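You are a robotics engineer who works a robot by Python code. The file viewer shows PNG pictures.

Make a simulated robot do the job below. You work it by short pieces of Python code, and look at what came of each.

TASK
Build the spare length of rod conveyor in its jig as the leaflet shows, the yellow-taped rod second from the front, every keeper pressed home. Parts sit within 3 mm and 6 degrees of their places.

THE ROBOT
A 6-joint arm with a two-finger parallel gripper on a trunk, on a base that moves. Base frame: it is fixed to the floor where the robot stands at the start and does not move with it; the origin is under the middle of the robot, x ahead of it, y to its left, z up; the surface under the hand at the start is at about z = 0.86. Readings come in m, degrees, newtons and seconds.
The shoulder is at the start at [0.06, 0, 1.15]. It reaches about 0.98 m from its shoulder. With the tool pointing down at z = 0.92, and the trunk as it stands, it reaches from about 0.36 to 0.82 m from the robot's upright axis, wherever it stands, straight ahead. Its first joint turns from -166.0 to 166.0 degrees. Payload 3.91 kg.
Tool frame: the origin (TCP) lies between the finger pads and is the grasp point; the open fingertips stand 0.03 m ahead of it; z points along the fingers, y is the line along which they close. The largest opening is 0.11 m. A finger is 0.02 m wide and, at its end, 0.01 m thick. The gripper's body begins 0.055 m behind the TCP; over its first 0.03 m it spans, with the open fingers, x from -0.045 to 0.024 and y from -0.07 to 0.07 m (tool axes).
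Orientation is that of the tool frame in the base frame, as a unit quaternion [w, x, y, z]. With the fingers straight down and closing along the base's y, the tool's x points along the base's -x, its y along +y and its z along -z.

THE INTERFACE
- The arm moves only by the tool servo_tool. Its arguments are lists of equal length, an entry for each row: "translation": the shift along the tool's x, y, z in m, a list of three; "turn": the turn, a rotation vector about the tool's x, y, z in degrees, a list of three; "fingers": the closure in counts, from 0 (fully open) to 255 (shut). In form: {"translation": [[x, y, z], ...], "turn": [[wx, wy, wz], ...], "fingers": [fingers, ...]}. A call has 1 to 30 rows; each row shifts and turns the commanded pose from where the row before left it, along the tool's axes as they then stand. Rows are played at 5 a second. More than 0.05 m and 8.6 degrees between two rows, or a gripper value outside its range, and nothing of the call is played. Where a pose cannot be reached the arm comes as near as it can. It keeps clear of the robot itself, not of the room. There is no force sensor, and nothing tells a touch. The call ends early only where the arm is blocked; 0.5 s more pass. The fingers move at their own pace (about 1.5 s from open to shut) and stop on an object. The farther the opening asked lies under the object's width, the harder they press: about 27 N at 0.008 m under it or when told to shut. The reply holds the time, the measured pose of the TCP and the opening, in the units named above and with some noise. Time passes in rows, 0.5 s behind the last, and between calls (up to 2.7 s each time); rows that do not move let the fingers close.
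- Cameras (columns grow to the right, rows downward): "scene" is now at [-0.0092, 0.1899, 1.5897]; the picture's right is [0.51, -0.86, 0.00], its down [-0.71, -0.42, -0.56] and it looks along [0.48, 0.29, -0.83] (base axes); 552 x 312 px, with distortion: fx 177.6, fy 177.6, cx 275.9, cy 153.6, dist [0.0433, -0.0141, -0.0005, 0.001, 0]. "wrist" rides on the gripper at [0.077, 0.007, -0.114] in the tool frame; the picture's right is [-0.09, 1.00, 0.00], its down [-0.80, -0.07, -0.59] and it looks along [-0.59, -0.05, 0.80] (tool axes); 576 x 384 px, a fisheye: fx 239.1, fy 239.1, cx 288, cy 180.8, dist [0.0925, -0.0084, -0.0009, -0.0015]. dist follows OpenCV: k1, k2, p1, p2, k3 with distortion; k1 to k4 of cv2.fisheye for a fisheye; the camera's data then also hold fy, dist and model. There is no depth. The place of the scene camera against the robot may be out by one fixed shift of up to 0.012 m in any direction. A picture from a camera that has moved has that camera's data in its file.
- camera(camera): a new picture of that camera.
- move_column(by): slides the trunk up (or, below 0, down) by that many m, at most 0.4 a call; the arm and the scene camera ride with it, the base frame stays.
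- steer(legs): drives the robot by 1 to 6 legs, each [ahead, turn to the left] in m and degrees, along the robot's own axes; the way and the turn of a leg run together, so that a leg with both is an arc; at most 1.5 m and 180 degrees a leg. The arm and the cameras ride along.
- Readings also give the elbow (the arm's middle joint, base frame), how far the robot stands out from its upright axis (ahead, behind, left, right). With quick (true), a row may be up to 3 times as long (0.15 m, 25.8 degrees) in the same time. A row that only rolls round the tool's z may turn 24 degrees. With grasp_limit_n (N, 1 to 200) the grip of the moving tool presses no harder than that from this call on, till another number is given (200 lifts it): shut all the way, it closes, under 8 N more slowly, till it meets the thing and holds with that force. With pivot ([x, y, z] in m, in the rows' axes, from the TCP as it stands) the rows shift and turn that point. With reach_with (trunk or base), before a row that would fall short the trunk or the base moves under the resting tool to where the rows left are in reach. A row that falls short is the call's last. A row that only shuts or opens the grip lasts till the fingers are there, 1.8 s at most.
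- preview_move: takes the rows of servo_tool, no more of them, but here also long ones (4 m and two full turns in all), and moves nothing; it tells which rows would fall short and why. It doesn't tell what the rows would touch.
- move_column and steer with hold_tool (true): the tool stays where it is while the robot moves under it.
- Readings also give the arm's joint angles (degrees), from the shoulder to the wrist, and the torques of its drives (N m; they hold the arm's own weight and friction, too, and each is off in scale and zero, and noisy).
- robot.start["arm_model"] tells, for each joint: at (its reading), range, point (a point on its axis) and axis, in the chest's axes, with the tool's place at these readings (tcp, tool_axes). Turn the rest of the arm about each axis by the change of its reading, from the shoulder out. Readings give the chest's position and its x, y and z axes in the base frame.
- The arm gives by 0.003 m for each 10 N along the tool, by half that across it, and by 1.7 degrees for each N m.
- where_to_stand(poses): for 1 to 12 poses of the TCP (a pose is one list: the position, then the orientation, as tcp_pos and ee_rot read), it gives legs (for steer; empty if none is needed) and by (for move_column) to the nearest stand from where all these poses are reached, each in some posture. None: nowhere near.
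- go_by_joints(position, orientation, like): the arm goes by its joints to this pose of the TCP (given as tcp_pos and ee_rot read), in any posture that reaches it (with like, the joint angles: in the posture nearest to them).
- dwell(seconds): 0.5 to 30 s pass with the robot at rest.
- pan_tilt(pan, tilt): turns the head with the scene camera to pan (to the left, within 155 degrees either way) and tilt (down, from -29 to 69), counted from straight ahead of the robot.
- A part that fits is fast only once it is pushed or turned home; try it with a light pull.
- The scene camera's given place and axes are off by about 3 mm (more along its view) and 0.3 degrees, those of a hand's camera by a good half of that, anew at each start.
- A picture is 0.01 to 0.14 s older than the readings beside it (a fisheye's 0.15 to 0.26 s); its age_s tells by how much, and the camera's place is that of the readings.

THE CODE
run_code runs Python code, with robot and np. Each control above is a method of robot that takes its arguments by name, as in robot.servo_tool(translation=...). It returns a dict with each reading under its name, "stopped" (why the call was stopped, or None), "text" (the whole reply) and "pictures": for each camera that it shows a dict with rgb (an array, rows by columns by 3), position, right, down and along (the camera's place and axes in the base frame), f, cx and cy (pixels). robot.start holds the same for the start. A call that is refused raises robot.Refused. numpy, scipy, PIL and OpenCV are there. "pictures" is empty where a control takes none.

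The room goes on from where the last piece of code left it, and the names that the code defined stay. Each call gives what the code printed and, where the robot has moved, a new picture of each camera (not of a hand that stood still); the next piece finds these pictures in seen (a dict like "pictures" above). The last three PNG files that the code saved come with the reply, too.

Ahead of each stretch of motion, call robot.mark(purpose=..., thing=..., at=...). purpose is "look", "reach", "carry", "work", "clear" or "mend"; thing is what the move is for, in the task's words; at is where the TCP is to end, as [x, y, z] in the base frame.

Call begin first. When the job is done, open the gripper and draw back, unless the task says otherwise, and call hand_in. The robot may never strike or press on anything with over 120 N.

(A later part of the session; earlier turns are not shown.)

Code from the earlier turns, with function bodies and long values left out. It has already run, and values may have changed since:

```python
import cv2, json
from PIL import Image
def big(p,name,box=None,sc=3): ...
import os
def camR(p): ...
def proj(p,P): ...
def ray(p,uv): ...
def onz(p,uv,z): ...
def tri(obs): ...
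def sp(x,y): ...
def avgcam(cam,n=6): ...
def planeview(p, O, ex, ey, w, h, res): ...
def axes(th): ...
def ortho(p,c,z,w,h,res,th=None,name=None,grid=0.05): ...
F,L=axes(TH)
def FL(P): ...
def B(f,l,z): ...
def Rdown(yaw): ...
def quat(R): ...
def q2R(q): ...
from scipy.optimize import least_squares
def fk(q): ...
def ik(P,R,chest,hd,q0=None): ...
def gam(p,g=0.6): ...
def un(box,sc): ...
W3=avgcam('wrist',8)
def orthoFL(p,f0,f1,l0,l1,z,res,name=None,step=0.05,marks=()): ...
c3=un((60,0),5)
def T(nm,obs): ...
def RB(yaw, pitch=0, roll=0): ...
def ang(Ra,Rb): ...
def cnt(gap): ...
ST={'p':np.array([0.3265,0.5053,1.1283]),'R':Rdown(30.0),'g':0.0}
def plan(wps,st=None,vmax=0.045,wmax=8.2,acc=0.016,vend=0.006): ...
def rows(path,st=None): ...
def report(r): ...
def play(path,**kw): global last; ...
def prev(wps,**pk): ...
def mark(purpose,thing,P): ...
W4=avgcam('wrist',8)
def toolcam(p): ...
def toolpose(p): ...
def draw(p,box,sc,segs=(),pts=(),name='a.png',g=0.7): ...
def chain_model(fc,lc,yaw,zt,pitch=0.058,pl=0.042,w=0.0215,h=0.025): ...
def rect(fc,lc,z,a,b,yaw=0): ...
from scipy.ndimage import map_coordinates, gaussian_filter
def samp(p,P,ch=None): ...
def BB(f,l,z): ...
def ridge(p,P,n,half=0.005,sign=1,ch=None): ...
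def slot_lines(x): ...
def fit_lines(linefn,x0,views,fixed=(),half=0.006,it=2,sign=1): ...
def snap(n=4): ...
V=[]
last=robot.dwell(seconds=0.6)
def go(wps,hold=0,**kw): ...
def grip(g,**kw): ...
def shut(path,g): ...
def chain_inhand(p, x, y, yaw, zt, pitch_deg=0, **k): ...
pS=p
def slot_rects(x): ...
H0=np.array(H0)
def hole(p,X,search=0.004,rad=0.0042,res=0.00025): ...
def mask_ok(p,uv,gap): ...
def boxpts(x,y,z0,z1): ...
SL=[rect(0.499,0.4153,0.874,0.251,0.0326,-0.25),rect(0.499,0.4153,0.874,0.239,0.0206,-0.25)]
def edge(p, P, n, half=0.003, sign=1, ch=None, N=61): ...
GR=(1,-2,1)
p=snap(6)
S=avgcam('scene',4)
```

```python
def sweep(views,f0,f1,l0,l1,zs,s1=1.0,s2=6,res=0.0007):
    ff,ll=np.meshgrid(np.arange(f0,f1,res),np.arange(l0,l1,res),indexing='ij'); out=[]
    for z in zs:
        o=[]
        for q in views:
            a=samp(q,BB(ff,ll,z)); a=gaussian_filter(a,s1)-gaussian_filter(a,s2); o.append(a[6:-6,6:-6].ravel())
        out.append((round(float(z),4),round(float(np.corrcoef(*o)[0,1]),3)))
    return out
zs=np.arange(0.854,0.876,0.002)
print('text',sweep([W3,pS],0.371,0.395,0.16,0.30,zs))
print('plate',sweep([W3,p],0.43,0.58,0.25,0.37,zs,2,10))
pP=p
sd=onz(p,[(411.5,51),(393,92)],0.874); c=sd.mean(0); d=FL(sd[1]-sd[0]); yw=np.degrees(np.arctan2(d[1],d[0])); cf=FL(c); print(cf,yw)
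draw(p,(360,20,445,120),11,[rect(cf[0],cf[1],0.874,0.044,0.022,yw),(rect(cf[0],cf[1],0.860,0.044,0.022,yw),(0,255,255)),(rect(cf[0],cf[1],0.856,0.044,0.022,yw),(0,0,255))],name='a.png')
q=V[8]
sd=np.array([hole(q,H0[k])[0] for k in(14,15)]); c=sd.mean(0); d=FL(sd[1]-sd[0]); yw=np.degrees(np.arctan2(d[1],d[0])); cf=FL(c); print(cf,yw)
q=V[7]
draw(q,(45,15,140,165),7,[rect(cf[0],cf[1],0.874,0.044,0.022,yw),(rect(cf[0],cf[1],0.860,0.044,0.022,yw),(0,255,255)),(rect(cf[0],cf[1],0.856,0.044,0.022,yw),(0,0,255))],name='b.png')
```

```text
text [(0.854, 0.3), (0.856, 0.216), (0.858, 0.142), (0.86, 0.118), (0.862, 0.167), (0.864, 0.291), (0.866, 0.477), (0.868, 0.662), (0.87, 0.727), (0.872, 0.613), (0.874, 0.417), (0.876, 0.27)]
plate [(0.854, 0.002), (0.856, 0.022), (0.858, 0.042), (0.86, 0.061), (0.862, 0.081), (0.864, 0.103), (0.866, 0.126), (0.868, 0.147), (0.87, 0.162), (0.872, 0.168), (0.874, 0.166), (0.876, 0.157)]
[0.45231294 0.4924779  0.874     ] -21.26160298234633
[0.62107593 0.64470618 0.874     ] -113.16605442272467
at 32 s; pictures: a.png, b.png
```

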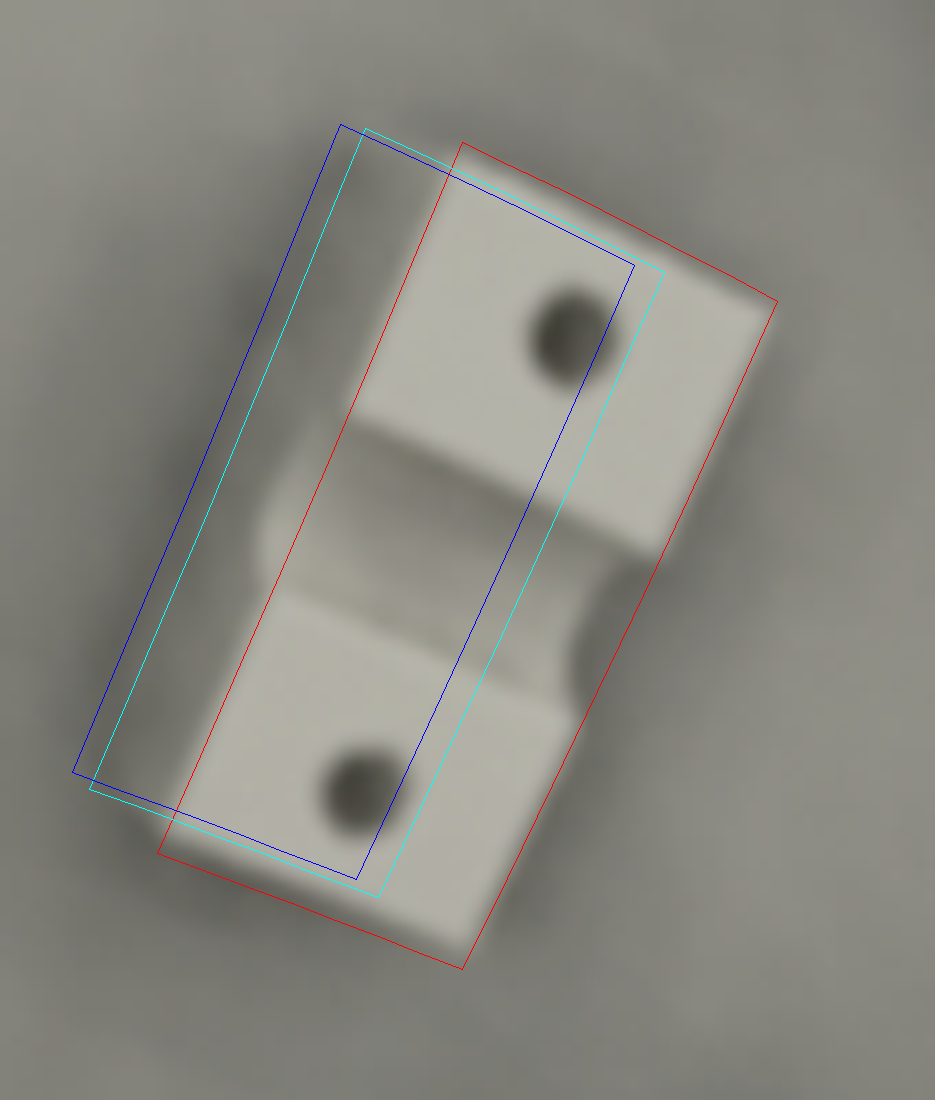

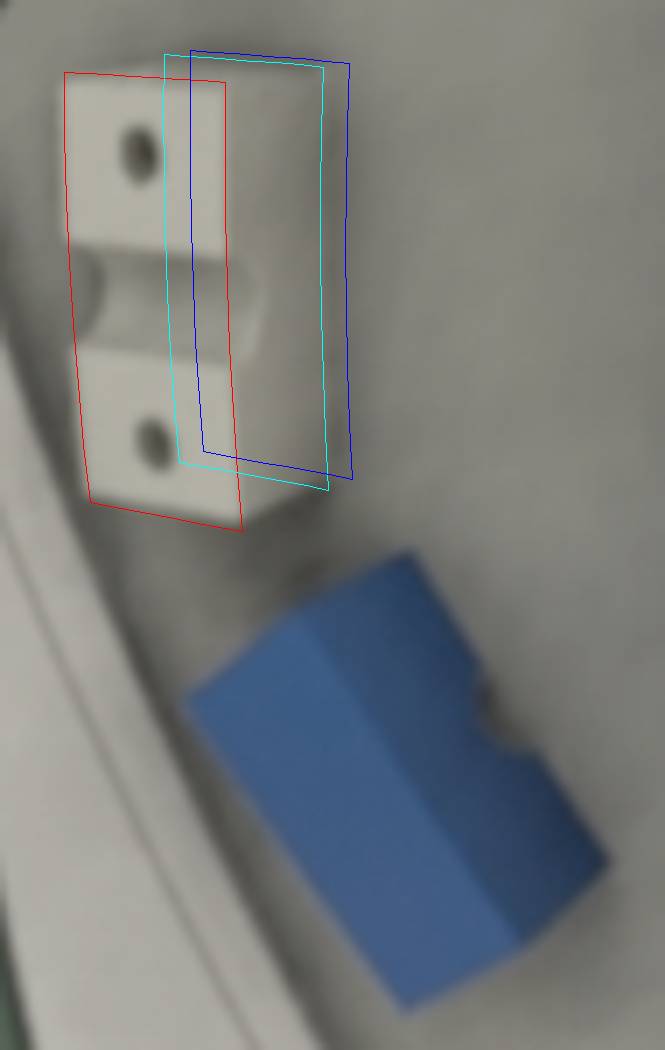

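```python
pH=V[-2]
for z in(0.866,0.868,0.870,0.872):
    o=[]
    for q,ls in((W3,np.arange(0.26,0.36,0.004)),(W3,np.arange(0.09,0.16,0.004)),(pS,np.arange(0.09,0.2,0.004)),(pH,np.arange(0.09,0.2,0.004)),(pP,np.arange(0.09,0.2,0.004)),(W4,np.arange(0.26,0.36,0.004))):
        P=BB(ls*0+0.626,ls,z); m=mask_ok(q,proj(q,P),q['gap']); d,st=edge(q,P[m],F,0.008,1); o.append(np.median(0.626+d+ (ls[m]-0.2)*-0.008).round(4))
    print(z,o)
draw(W4,(120,0,200,40),14,name='a.png')
```

```text
numpy/_core/fromnumeric.py:3860: RuntimeWarning: Mean of empty slice.
  return _methods._mean(a, axis=axis, dtype=dtype,
numpy/_core/_methods.py:144: RuntimeWarning: invalid value encountered in scalar divide
  ret = ret.dtype.type(ret / rcount)
0.866 [np.float64(0.6271), np.float64(0.6267), np.float64(nan), np.float64(nan), np.float64(nan), np.float64(0.633)]
0.868 [np.float64(0.6257), np.float64(0.6255), np.float64(nan), np.float64(nan), np.float64(nan), np.float64(0.6328)]
0.87 [np.float64(0.6244), np.float64(0.6244), np.float64(nan), np.float64(nan), np.float64(nan), np.float64(0.6324)]
0.872 [np.float64(0.6233), np.float64(0.623), np.float64(nan), np.float64(nan), np.float64(nan), np.float64(0.6318)]
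at 32 s; pictures: a.png
```

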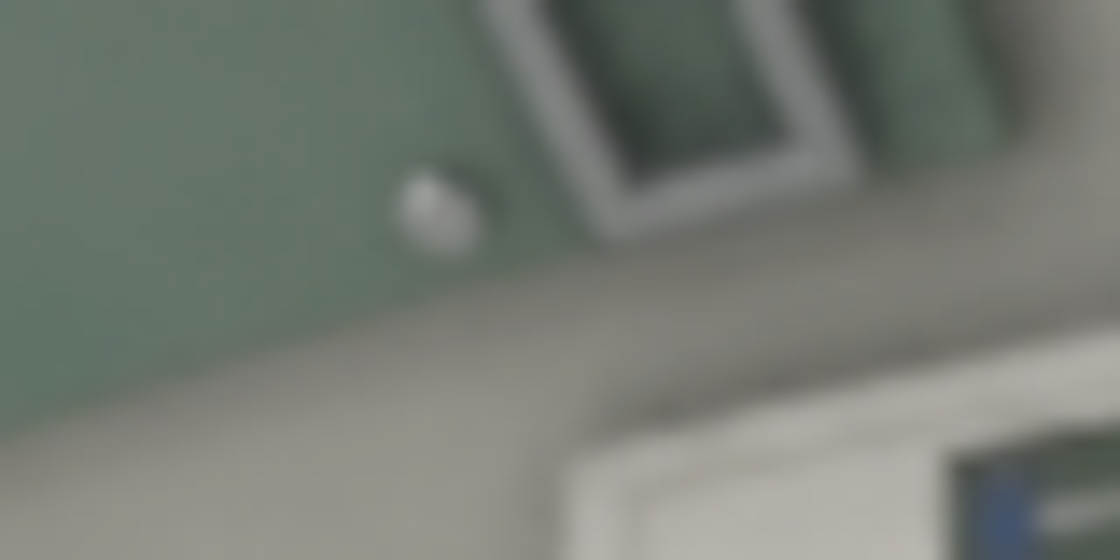

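```python
BODY=np.array([[133,210],[447,193],[459,212],[462,240],[497,305],[495,325],[440,372],[440,390],[150,390],[150,365],[92,330],[92,305],[118,250]],np.float32)
def mask_ok(p,uv,gap):
    m=(uv[:,1]>3)&(uv[:,0]>3)&(uv[:,0]<572)&(uv[:,1]<380)&(np.hypot(uv[:,0]-288,uv[:,1]-181)<283)
    c=toolcam(p); hs=[BODY]
    for sg in(-1,1):
        P=np.array([[x,sg*(gap/2+y),z] for x in(-0.012,0.012) for y,z in[(-0.001,0.032),(0.012,0.032),(0.02,0.005),(0.025,-0.05),(-0.001,-0.05)]])
        hs.append(cv2.convexHull(proj(c,P).astype(np.float32)))
    if p.get('held') is not None: hs.append(cv2.convexHull(proj(c,np.array(p['held'])).astype(np.float32)))
    for h in hs: m&=np.array([cv2.pointPolygonTest(h,(float(a),float(b)),True)<-1 for a,b in uv])
    return m
for z in(0.866,0.868,0.870,0.872):
    o=[]
    for q,ls in((W3,np.arange(0.26,0.36,0.004)),(W3,np.arange(0.09,0.16,0.004)),(pS,np.arange(0.09,0.2,0.004)),(pH,np.arange(0.15,0.26,0.004)),(pP,np.arange(0.15,0.26,0.004)),(W4,np.arange(0.26,0.36,0.004))):
        P=BB(ls*0+0.626,ls,z); m=mask_ok(q,proj(q,P),q['gap']); d,st=edge(q,P[m],F,0.008,1,(1,-0.5,0)); o.append(float(np.median(0.626+d+ (ls[m]-0.2)*-0.008).round(4)))
    print(z,o)
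u=un((120,0),14)
T('rim corner in',[(W4,u(610,212)),(W3,c3(1197,800))]); T('rim corner out',[(W4,u(838,160)),(W3,c3(1267,803))]); T('bolt',[(W4,u(440,213)),(W3,c3(1135,776))])
T('bolt front',[(pS,un((140,0),5)(210,140)),(W3,c3(1222,55))])
T('rim front',[(pS,un((140,0),5)(325,90)),(W3,c3(1305,53))])
big(W3,'a.png',(280,140,330,175),20)
```

```text
0.866 [0.6267, 0.6264, 0.6282, 0.6281, 0.6271, 0.6328]
0.868 [0.6253, 0.6252, 0.626, 0.6257, 0.6244, 0.6325]
0.87 [0.624, 0.6241, 0.6238, 0.6232, 0.6216, 0.6321]
0.872 [0.6228, 0.6227, 0.6216, 0.6208, 0.6194, 0.6314]
rim corner in [0.6267 0.4028 0.8686] [[-0.3, -1.7], [-0.3, 1.4]]
rim corner out [0.6286 0.4293 0.8652] [[-0.4, -2.3], [-0.3, 1.9]]
bolt [0.6239 0.3796 0.861 ] [[-0.4, -2.0], [-0.3, 1.7]]
bolt front [0.3799 0.3812 0.8715] [[0.0, -0.7], [-0.2, 0.4]]
rim front [0.3764 0.4035 0.8746] [[0.1, -0.5], [-0.2, 0.3]]
at 32 s; pictures: a.png
```

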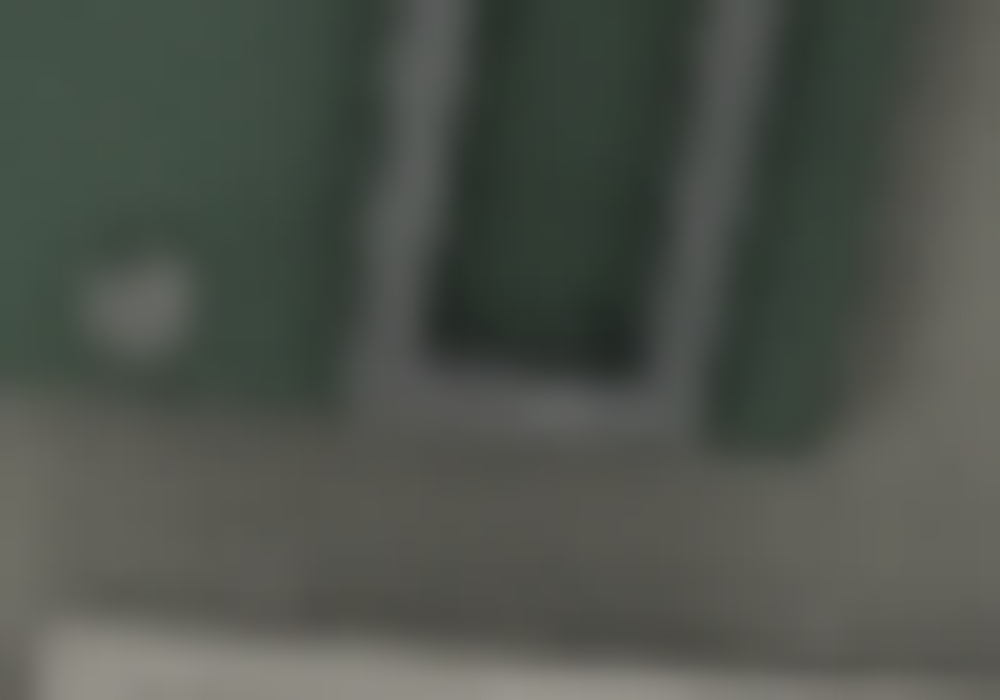

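```python
def box_corners(fc,lc,yaw,zt,a,b,h):
    return np.array(rect(fc,lc,zt,a,b,yaw)[:4]+rect(fc,lc,zt-h,a,b,yaw)[:4])
BLUE=(-0.75,-0.25,1.0)
def sil_samples(p,C,n=7):
    uv=proj(p,C); 
    if (uv<-1000).any(): return []
    hull=cv2.convexHull(uv.astype(np.float32),returnPoints=False)[:,0]; out=[]
    for i in range(len(hull)):
        a,b=hull[i],hull[(i+1)%len(hull)]
        ln=np.linalg.norm(uv[a]-uv[b]); k=max(0,int(ln/2))
        if ln<5: continue
        for t in np.linspace(2/ln,1-2/ln,k): out.append((a,b,t))
    return out
def sil_measure(p,C,ch=BLUE,half=4.0,minstep=12):
    S=sil_samples(p,C)
    if not S: return []
    im=p['rgb'].astype(float)@np.array(ch); cen=proj(p,C.mean(0)); out=[]
    a,b,t=[np.array(x) for x in zip(*S)]
    P=C[a]*(1-t[:,None])+C[b]*t[:,None]; uv=proj(p,P); tg=proj(p,P+(C[b]-C[a])*0.01)-uv; tg/=np.linalg.norm(tg,axis=1)[:,None]
    n=np.c_[tg[:,1],-tg[:,0]]; n*=np.sign(((uv-cen)*n).sum(1))[:,None]
    m=mask_ok(p,uv+n*2,p['gap'])&mask_ok(p,uv-n*2,p['gap'])
    ts=np.linspace(-half,half,41)
    for i in np.where(m)[0]:
        q=uv[i]+ts[:,None]*n[i]; pr=map_coordinates(im,[q[:,1],q[:,0]],order=1,mode='nearest'); pr=gaussian_filter(pr,1.5)
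        g=-np.gradient(pr); j=np.argmax(g)
        if j<3 or j>37 or pr[:j].max()-pr[j:].min()<minstep: continue
        w=np.clip(g-0.4*g[j],0,None); j0=j1=j
        while j0>0 and w[j0]>0:j0-=1
        while j1<40 and w[j1]>0:j1+=1
        d=w[j0:j1+1]@ts[j0:j1+1]/w[j0:j1+1].sum()
        out.append((a[i],b[i],t[i],n[i],uv[i]+d*n[i]))
    return out
def fit_sil(fn,x0,views,free,ch=BLUE,halves=(6,4,3),verbose=True,minstep=12):
    x=np.array(x0,float); free=list(free)
    for half in halves:
        M=[(q,sil_measure(q,fn(x),ch,half,minstep)) for q in views]; M=[(q,[np.array(z) for z in zip(*m)]) for q,m in M if len(m)>3]
        def res(y,sep=False):
            xx=x.copy(); xx[free]=y; C=fn(xx); o=[]
            for q,(a,b,t,n,u) in M: o.append(((proj(q,C[a]*(1-t[:,None])+C[b]*t[:,None])-u)*n).sum(1))
            return o if sep else np.concatenate(o)
        r=least_squares(res,x[free],loss='cauchy',f_scale=0.35,x_scale=[1 if i==2 else 0.001 for i in free]); x[free]=r.x
    if verbose: print('  fit',x.round(4),'n/res',[(len(e),round(float(np.median(np.abs(e))),2)) for e in res(r.x,True)])
    return x
kf=lambda x: box_corners(*x)
KA=fit_sil(kf,[0.616,0.700,104,0.880,0.043,0.022,0.020],[V[2],V[6],V[7],V[8],pS,pH],range(7)); print('bottom',KA[3]-KA[6])
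KB=fit_sil(kf,[0.516,0.524,50,0.880,0.043,0.022,0.020],[V[0],V[2],pS,pH],range(7)); print('bottom',KB[3]-KB[6])
KC=fit_sil(kf,[0.403,0.557,108,0.880,0.043,0.022,0.020],[V[0],V[2],pS,pH],range(7)); print('bottom',KC[3]-KC[6])
def boxsegs(C): return [list(C[[0,1,2,3,0]]),list(C[[4,5,6,7,4]])]+[[C[i],C[i+4]] for i in range(4)]
draw(V[7],(45,15,140,165),7,boxsegs(kf(KA)),name='a.png')
draw(pH,(370,100,470,190),9,boxsegs(kf(KB)),name='b.png')
```

```text
fit [6.174000e-01 7.008000e-01 1.037877e+02 8.793000e-01 4.090000e-02
 2.070000e-02 1.970000e-02] n/res [(31, 0.15), (75, 0.13), (87, 0.14), (62, 0.11), (29, 0.9), (47, 0.97)]
bottom 0.8596137860133662
  fit [5.19100e-01 5.22800e-01 4.95035e+01 8.78600e-01 4.08000e-02 2.19000e-02
 2.05000e-02] n/res [(28, 0.66), (48, 0.15), (35, 0.55), (76, 0.08)]
bottom 0.858126317472742
  fit [4.023000e-01 5.562000e-01 1.081205e+02 8.795000e-01 3.920000e-02
 2.030000e-02 2.220000e-02] n/res [(40, 0.15), (49, 0.14), (71, 0.14), (39, 1.87)]
bottom 0.857274014362138
at 32 s; pictures: a.png, b.png
```

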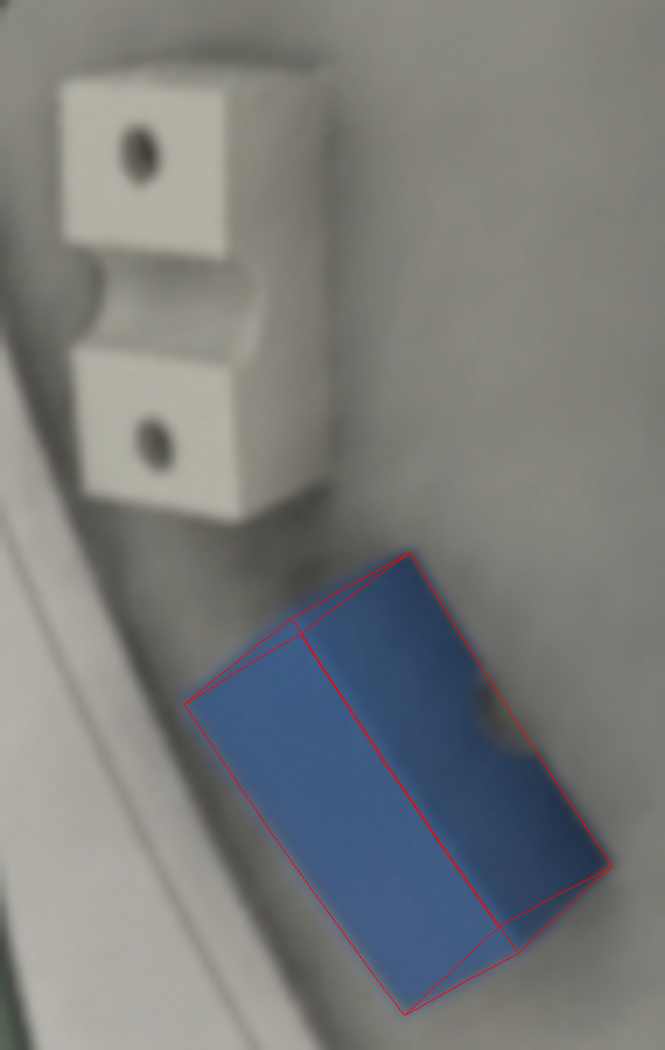

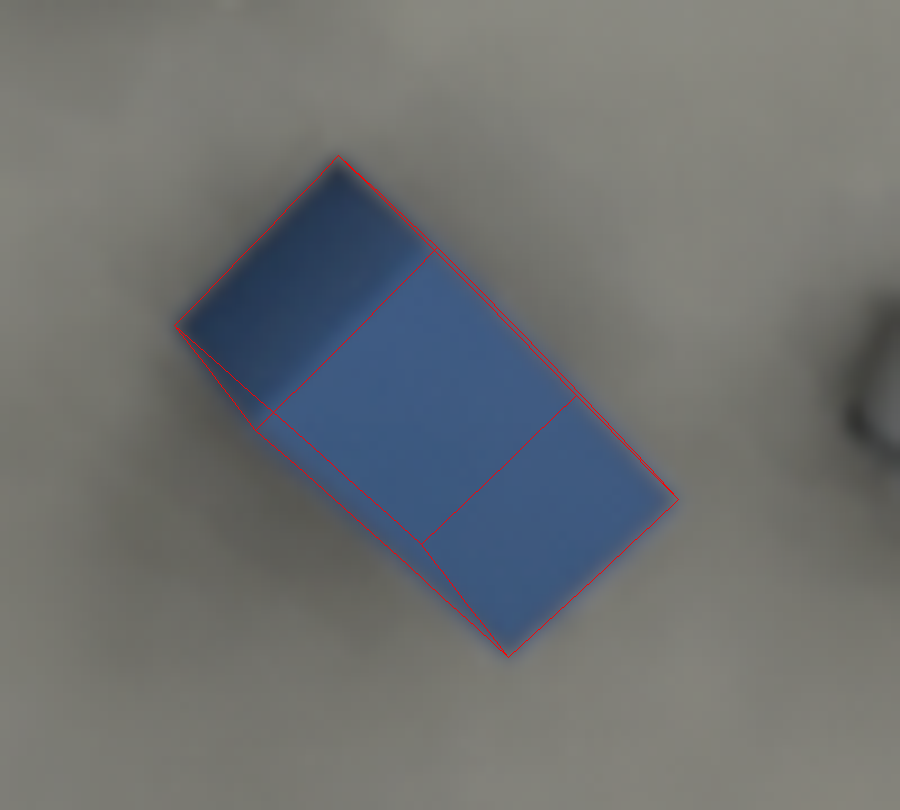

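```python
CA=(0.5447,0.6888,74.8,0.878)
sg,pt=chain_model(*CA,w=0.022)
a=draw(V[6],(150,0,240,210),5,sg,pt,None); b=draw(V[8],(160,0,250,210),5,sg,pt,None); 
Image.fromarray(np.hstack([np.array(a),np.array(b)])).save('a.png')
draw(pS,(385,130,545,210),8,sg,pt,'b.png')
```

```text
at 32 s; pictures: a.png, b.png
```

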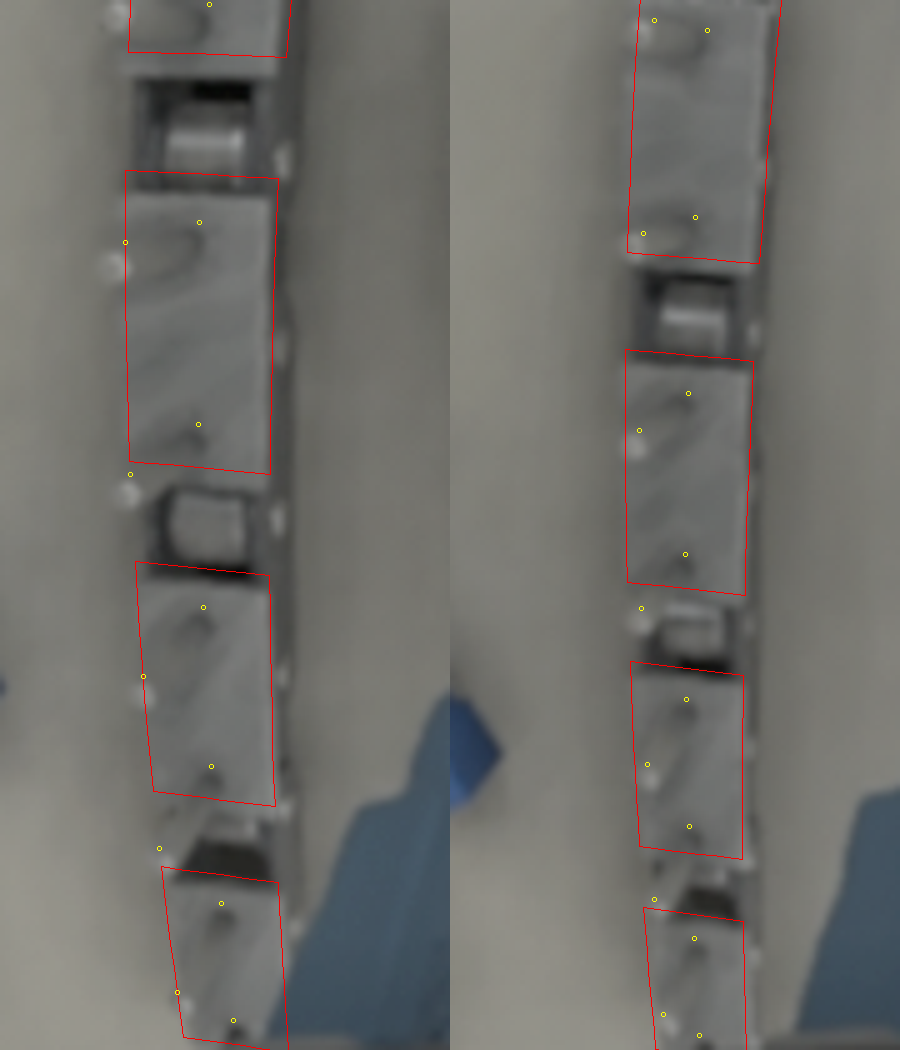

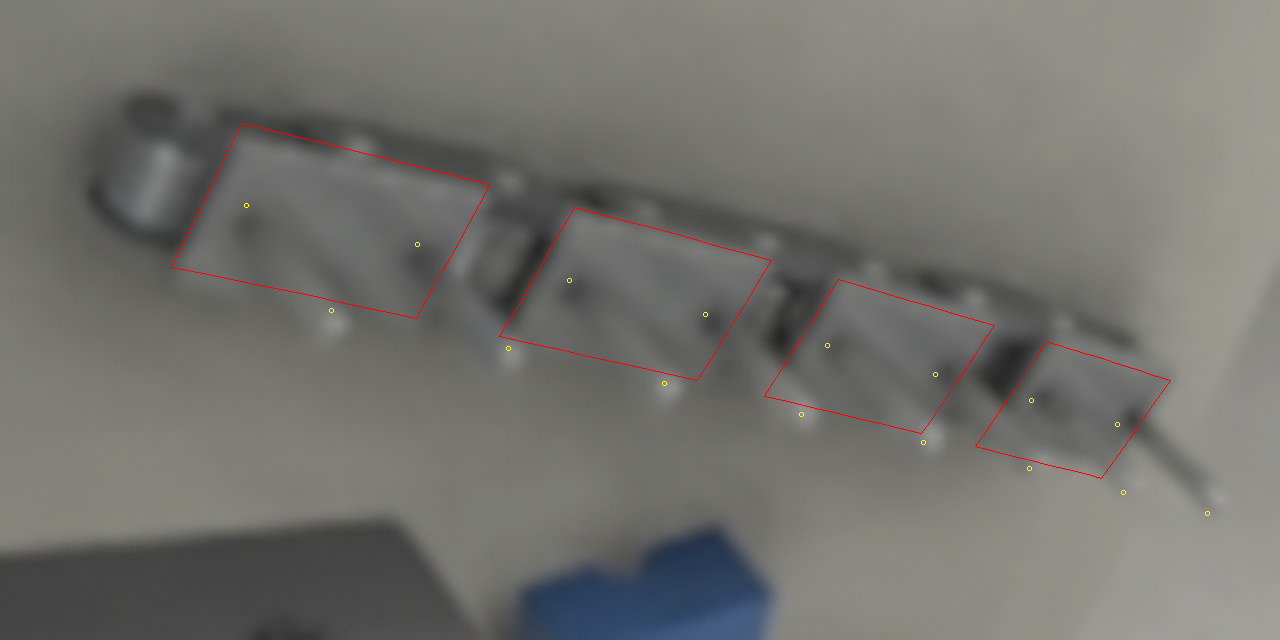

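```python
mark('clear','first side chain',B(0.4971,0.4148,0.95))
g=cnt(0.044)
path=[dict(p=B(0.4971,0.4148,0.909),R=ST['R'],g=255),dict(p=B(0.4971,0.4148,0.909),R=ST['R'],g=g)]
play(path)
mark('reach','second side chain',B(0.546,0.6913,0.90))
go([dict(p=B(0.4971,0.4148,0.975),r=0.035),dict(p=B(0.545,0.691,0.975),R=RB(74.8),r=0.04),dict(p=B(0.545,0.691,0.935))],hold=2)
p=snap()
CA=(0.546,0.6913,74.8,0.878)
draw(p,(200,0,380,210),5,*chain_model(*CA,w=0.022),'a.png')
S=avgcam('scene',4); big(S,'b.png',(300,90,400,180),10)
```

```text
t 32.4 cmd [0.4971 0.4148 0.909 ] meas-cmd mm [-0.3  0.6 -1.6] rot [ 0.02  0.11 -0.01] gap 0.0438 stopped None
   q [-18.0, 20.8, 0.0, 119.2, 0.1, 40.1, 29.1] tau [0.62, -14.86, 0.34, -5.74, -0.12, 0.26, 0.13] chest [0.0483 0.1895 1.0122]
t 35.6 cmd [0.545 0.691 0.935] meas-cmd mm [-0.3 -1.1 -0.1] rot [ 0.05 -0.1  -0.07] gap 0.0438 stopped None
   q [-37.6, 44.5, 0.0, 71.9, 0.0, 63.4, -26.4] tau [0.91, -24.48, 0.43, -7.51, -0.05, 0.23, 0.11] chest [0.0482 0.1896 1.0122]
   cam-pose [0.5459 0.6907 0.9362] minus cmd mm [ 0.9 -0.3  1.2] rot [ 0.06 -0.04 -0.07]
at 36 s; pictures: scene, wrist, a.png, b.png
```

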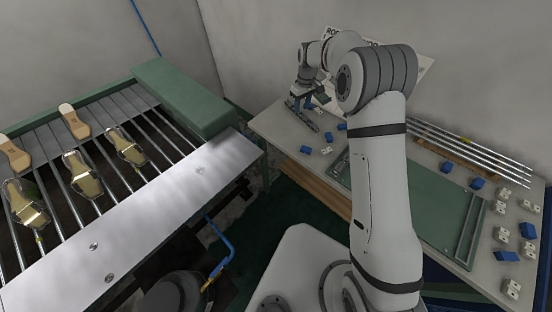

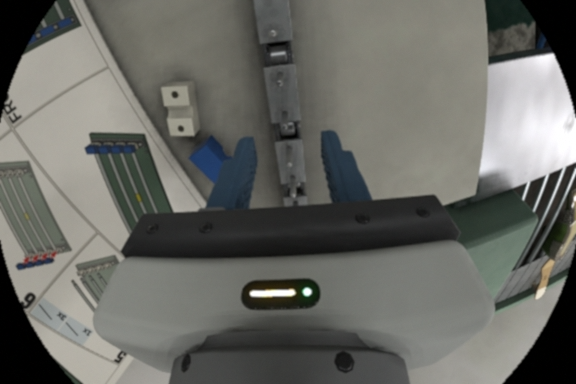

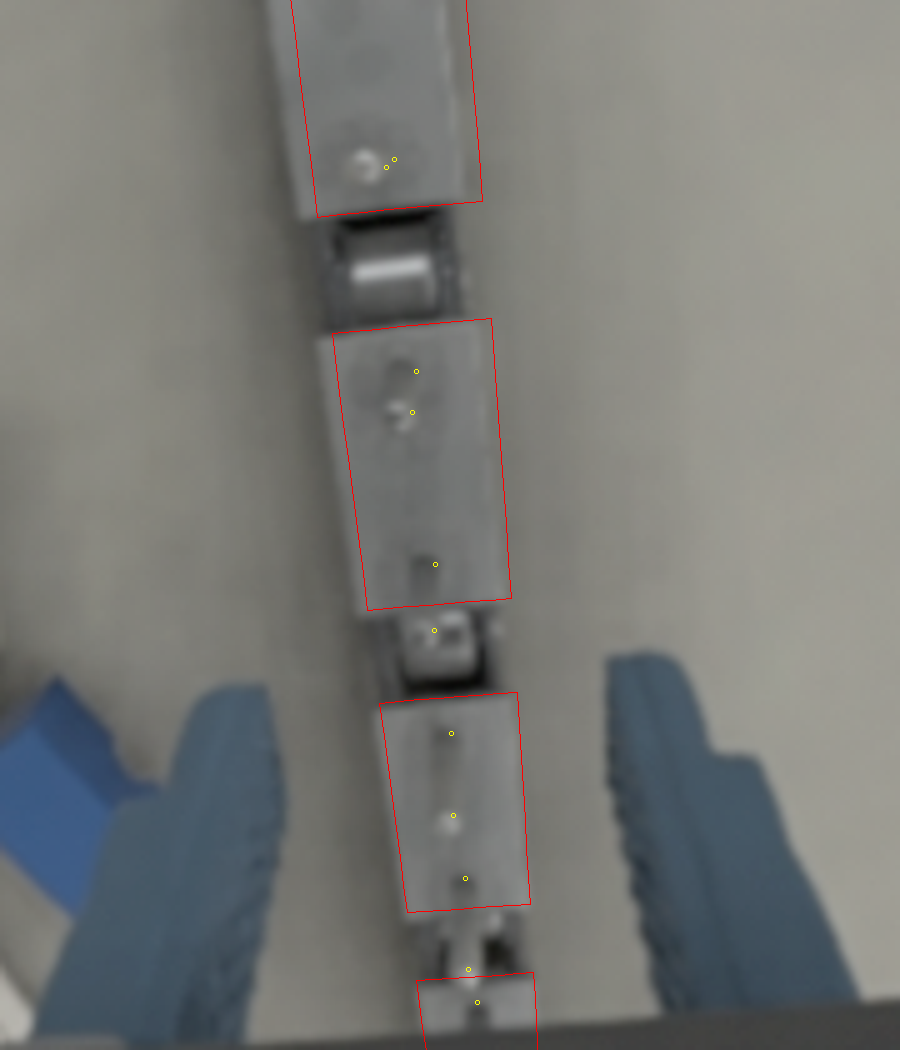

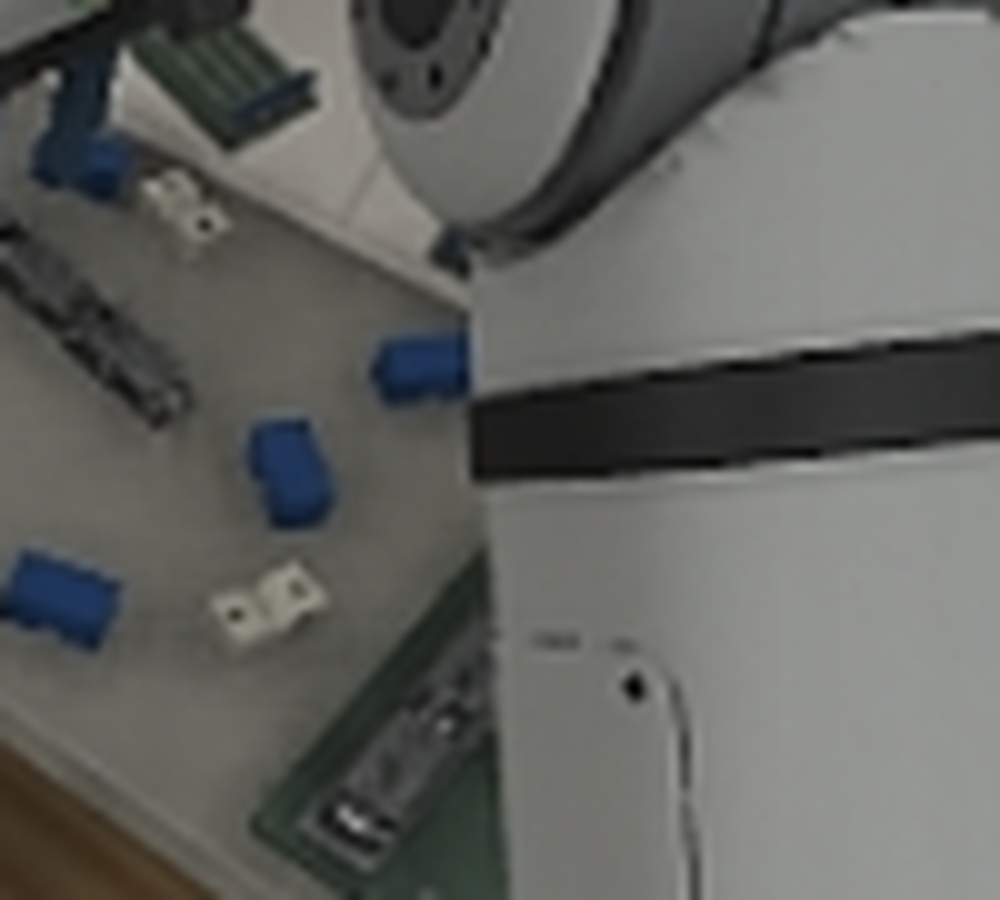

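```python
path=plan([dict(p=B(0.5463,0.6916,0.92),R=RB(76.1),r=0.008),dict(p=B(0.5463,0.6916,0.8992))],vend=0.003)
play(shut(path+[path[-1]],255))
assert 0.018<last['finger_gap']<0.025
pG=snap(2)
mark('carry','second side chain',B(0.496,0.0145,0.91))
here=dict(p=ST['p'].copy(),R=ST['R'].copy(),g=255)
path=[here]+plan([dict(p=B(0.5463,0.6916,0.985),r=0.045),dict(p=B(0.49,0.42,0.985),R=RB(35),r=0.1),dict(p=B(0.467,0.058,0.968),R=RB(-0.5))],acc=0.01)
play(path+[path[-1]]*2)
p=snap(6); p['held']=pS['held']; pR=p
draw(p,(200,0,380,210),5,*chain_inhand(p,0,-0.0003,0,0.022),'a.png')
draw(p,(140,0,380,210),5,slot_rects([0.4975,0.2148,-0.48,0.2005,0.0133,0.1225,0.8745]),name='b.png')
```

```text
t 37.2 cmd [0.5463 0.6916 0.8992] meas-cmd mm [-0.4 -0.6 -0.4] rot [ 0.16 -0.05 -0.07] gap 0.0217 stopped None
   q [-37.6, 46.9, 0.0, 73.4, -0.1, 59.7, -27.7] tau [0.58, -23.88, 0.43, -7.46, -0.21, 0.1, 0.09] chest [0.0482 0.1895 1.0122]
   cam-pose [0.5466 0.6908 0.9001] minus cmd mm [ 0.3 -0.8  0.9] rot [ 0.09 -0.13 -0.14]
t 41.7 cmd [0.467 0.058 0.968] meas-cmd mm [-1.1 -0.6 -0.8] rot [-0.09  0.13 -0.14] gap 0.0217 stopped None
   q [32.4, 8.2, 0.0, 125.8, -0.3, 46.1, -20.9] tau [0.2, -12.45, 0.35, -7.81, -0.16, 0.22, 0.12] chest [0.0484 0.1894 1.0122]
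   cam-pose [0.4669 0.0576 0.9674] minus cmd mm [-0.1 -0.4 -0.6] rot [-0.25  0.16 -0.05]
at 42 s; pictures: scene, wrist, a.png, b.png
```

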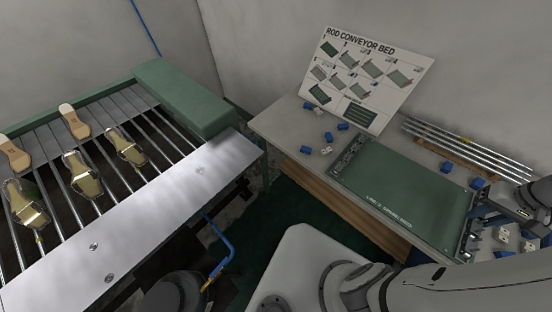

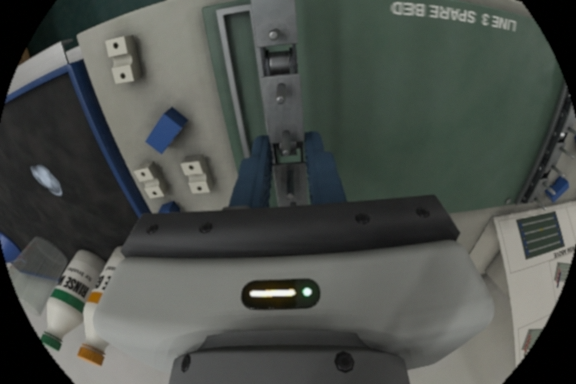

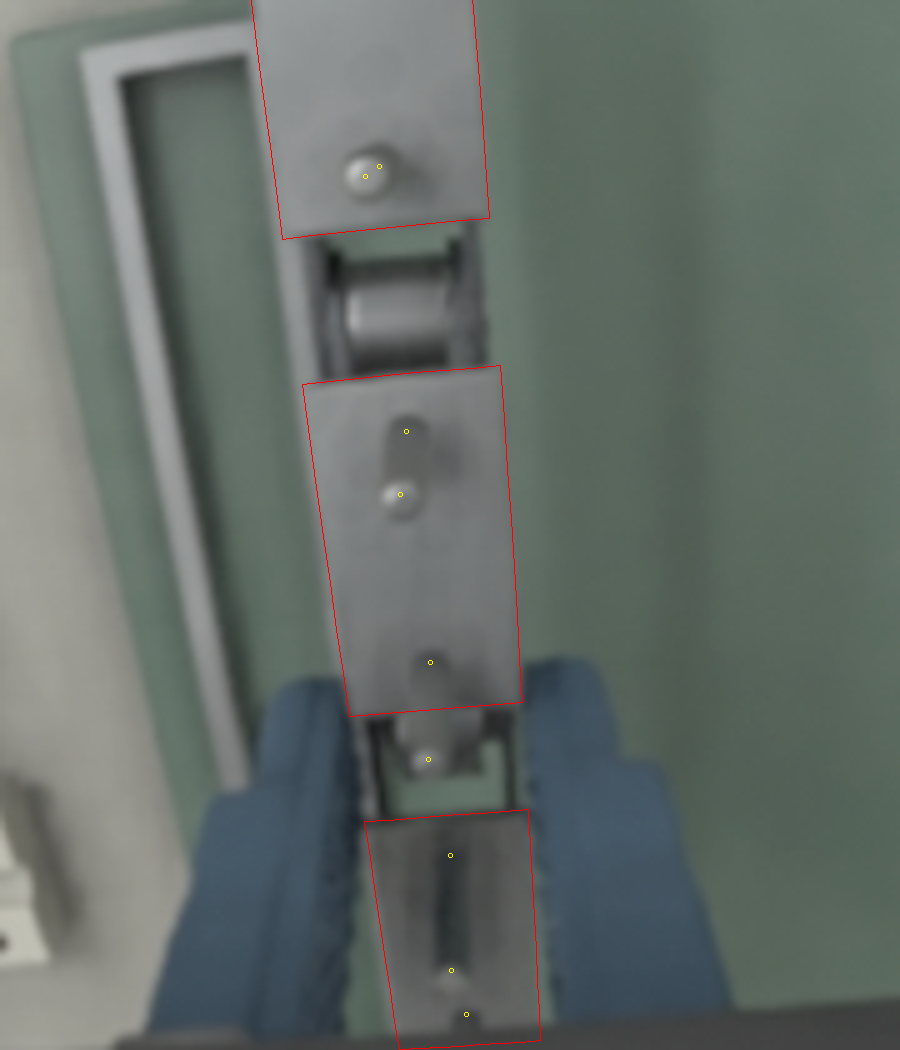

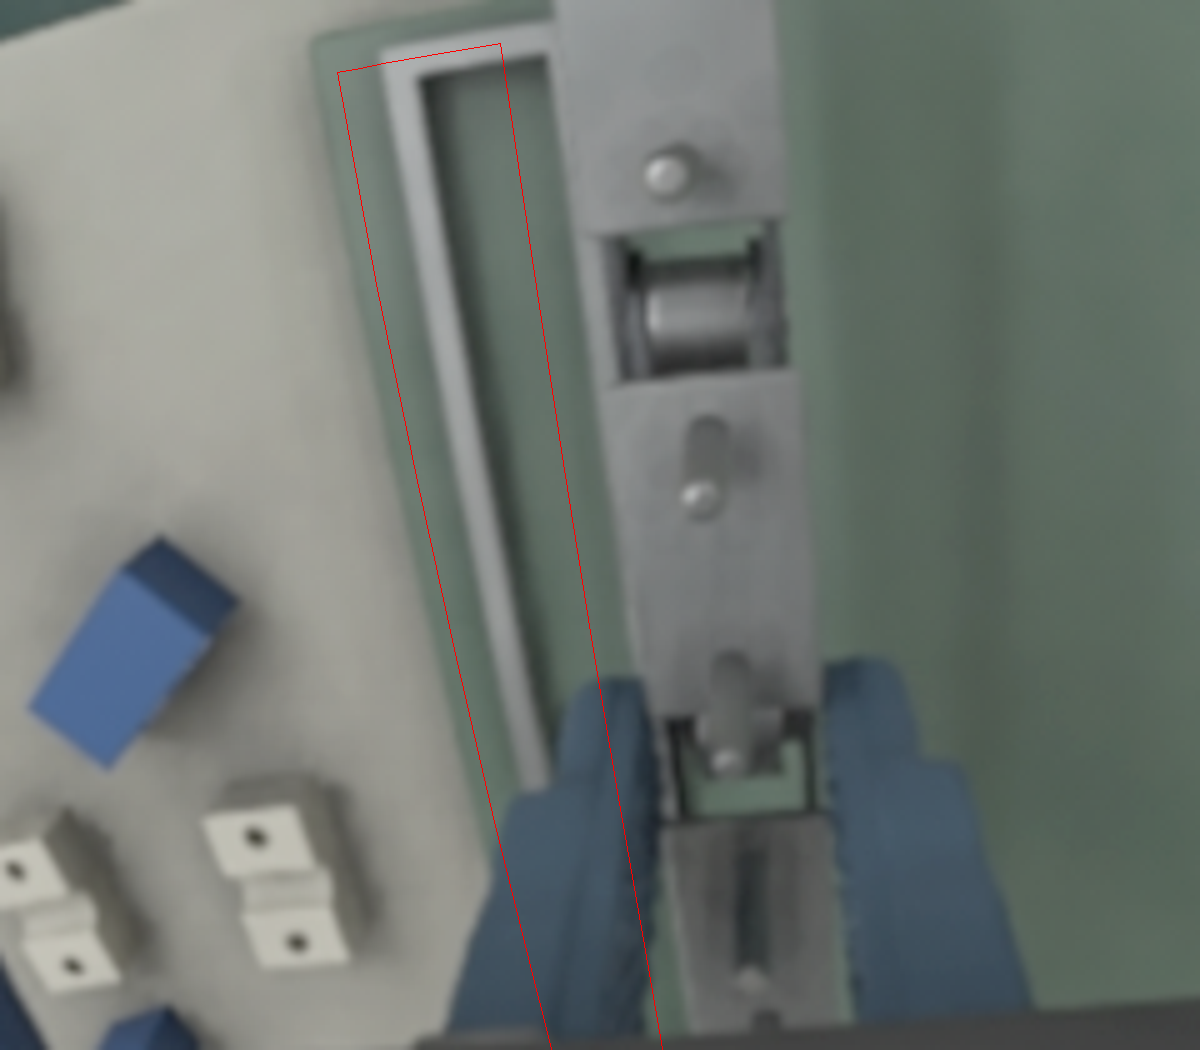

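```python
x=fit_lines(slot_lines,[0.4975,0.2203,-0.48,0.195,0.0133,0.1225,0.8745],[(W3,0.11),(pS,0.022),(pR,0.022)],half=0.006,it=3); print(x.round(4)); JX=x
fs=np.arange(0.382,0.50,0.002)
for l0,sg in((0.0092,1),(0.0152,-1)):
    P=BB(fs,fs*0+l0,0.8745); d,st=edge(pR,P,L,0.0025,sg); c=np.polyfit(fs-0.496,l0+d,1); print(c[1].round(4),np.degrees(c[0]).round(2),1000*np.std(l0+d-np.polyval(c,fs-0.496)))
orthoFL(pR,0.36,0.56,-0.01,0.07,0.8745,0.0002,'a.png',step=0.01)
```

```text
view 0 line 0 45 mean 0.18 sd 0.13
  view 0 line 1 7 mean -2.35 sd 0.25
  view 0 line 2 45 mean 0.22 sd 0.16
  view 0 line 3 7 mean -0.52 sd 0.04
  view 0 line 4 45 mean 0.14 sd 0.12
  view 0 line 5 7 mean -0.11 sd 0.74
  view 0 line 6 45 mean 0.24 sd 0.16
  view 0 line 7 7 mean 0.01 sd 0.05
  view 1 line 0 19 mean -0.38 sd 0.12
  view 1 line 2 22 mean -0.22 sd 0.13
  view 1 line 3 7 mean 0.53 sd 0.09
  view 1 line 4 30 mean -0.36 sd 0.22
  view 1 line 5 7 mean 0.42 sd 0.57
  view 1 line 6 27 mean 0.13 sd 1.30
  view 2 line 0 24 mean -0.18 sd 1.25
  view 2 line 1 7 mean 1.00 sd 0.22
  view 2 line 2 29 mean -0.16 sd 0.00
  view 2 line 6 20 mean -0.62 sd 0.07
[ 0.4973  0.22   -0.5741  0.1952  0.0133  0.1232  0.875 ]
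0.0085 -0.54 0.06597361836054885
0.0138 -0.29 0.08158128180686128
at 42 s; pictures: a.png
```

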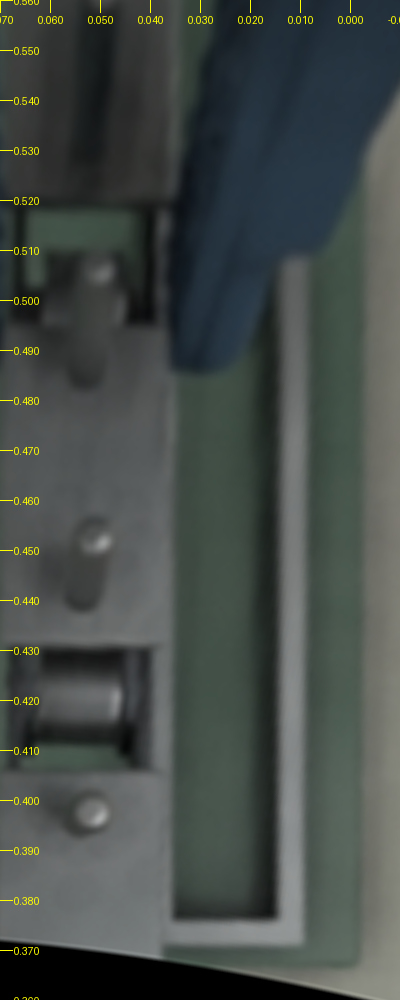

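```python
go([dict(p=B(0.4945,0.025,0.945),R=RB(-0.5),r=0.015),dict(p=B(0.4945,0.025,0.921))],hold=2,vend=0.003)
p=snap(6); p['held']=pS['held']
a=orthoFL(p,0.40,0.56,-0.01,0.06,0.8745,0.00015,step=0.01,name='a.png')
a=orthoFL(p,0.40,0.56,-0.01,0.06,p['P'][2]-0.022,0.00015,step=0.01,name='b.png')
Image.fromarray(np.hstack([np.array(Image.open('a.png')),np.array(Image.open('b.png'))])).save('a.png'); os.remove('b.png')
```

```text
t 43.0 cmd [0.4945 0.025  0.921 ] meas-cmd mm [-1.5 -0.5 -0.2] rot [-0.09  0.13 -0.01] gap 0.0217 stopped None
   q [35.2, 17.3, 0.0, 122.1, -0.3, 40.7, -23.7] tau [0.23, -15.88, 0.39, -6.87, -0.14, 0.4, 0.06] chest [0.0484 0.1894 1.0122]
   cam-pose [0.494 0.025 0.921] minus cmd mm [-0.5 -0.   0. ] rot [-0.12  0.08 -0.02]
at 43 s; pictures: scene, wrist, a.png
```

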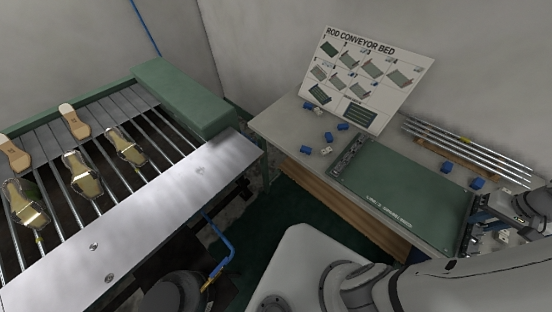

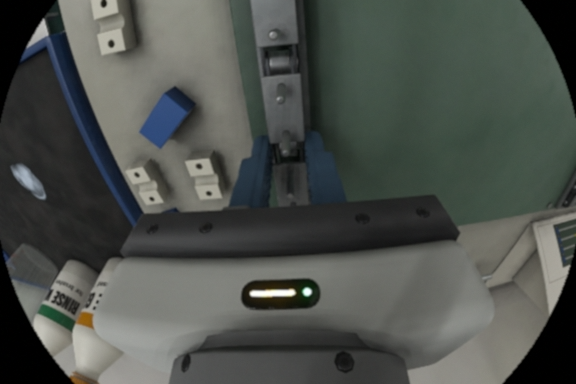

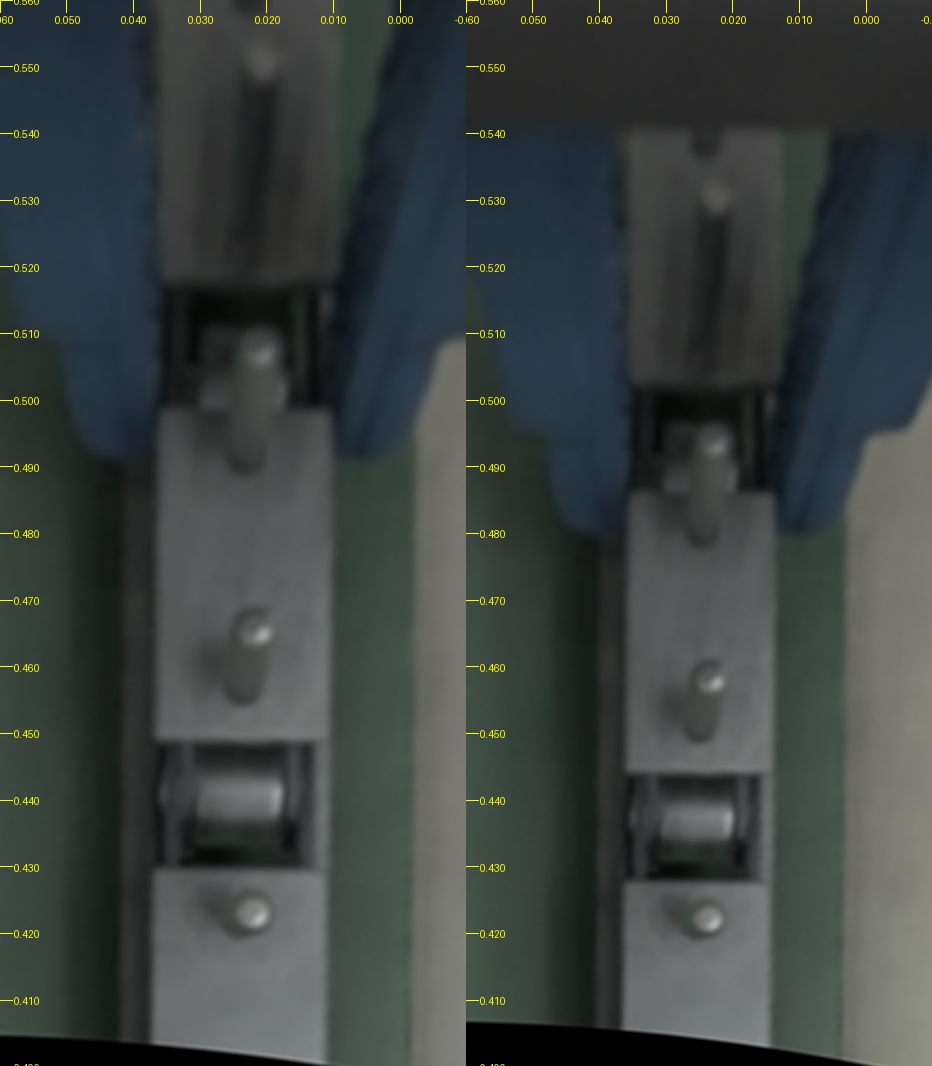

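```python
H0[:,2]=0.874
def holes_in(p,ks,H=None):
    H=H0 if H is None else H; o={}
    for k in ks:
        if mask_ok(p,proj(p,H[k:k+1]),p['gap'])[0]:
            X,cn=hole(p,H[k])
            if X is not None and cn>0.25: o[k]=X
    return o
a=holes_in(pR,range(12)); b=holes_in(p,range(12))
for k in a:
    if k in b: print(k,FL(a[k]).round(4),(FL(b[k]-a[k])*1000).round(1))
```

```text
0 [ 0.5137 -0.0528  0.874 ] [-0.8  1.5  0. ]
1 [ 0.5426 -0.0526  0.874 ] [-0.8  1.2  0. ]
8 [ 0.3769 -0.09    0.874 ] [-1.8  2.3  0. ]
9 [ 0.4057 -0.0926  0.874 ] [-0.8  1.9  0. ]
10 [ 0.5158 -0.1173  0.874 ] [-1.   1.7  0. ]
11 [ 0.5446 -0.1145  0.874 ] [-0.8  1.5  0. ]
at 43 s; pictures: none, as the robot has not moved
```

```python
go([dict(p=B(0.4947,0.026,0.917),r=0.002,v=0.004),dict(p=B(0.4947,0.026,0.9075),v=0.004)],hold=1,vend=0.002)
p=snap(6); p['held']=pS['held']
draw(p,(200,0,380,210),5,*chain_inhand(p,0,-0.0003,0,0.022),'a.png')
```

```text
t 44.1 cmd [0.4947 0.026  0.9075] meas-cmd mm [0.5 0.1 2.2] rot [-0.09  0.13 -0.01] gap 0.0217 stopped None
   q [35.0, 18.6, 0.0, 122.6, -0.3, 38.8, -23.5] tau [0.72, -13.88, 0.32, -4.85, 0.01, 0.29, 0.01] chest [0.0482 0.1895 1.0123]
   cam-pose [0.4957 0.026  0.9096] minus cmd mm [ 1.  -0.   2.1] rot [-0.16  0.13  0.02]
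at 44 s; pictures: scene, wrist, a.png
```

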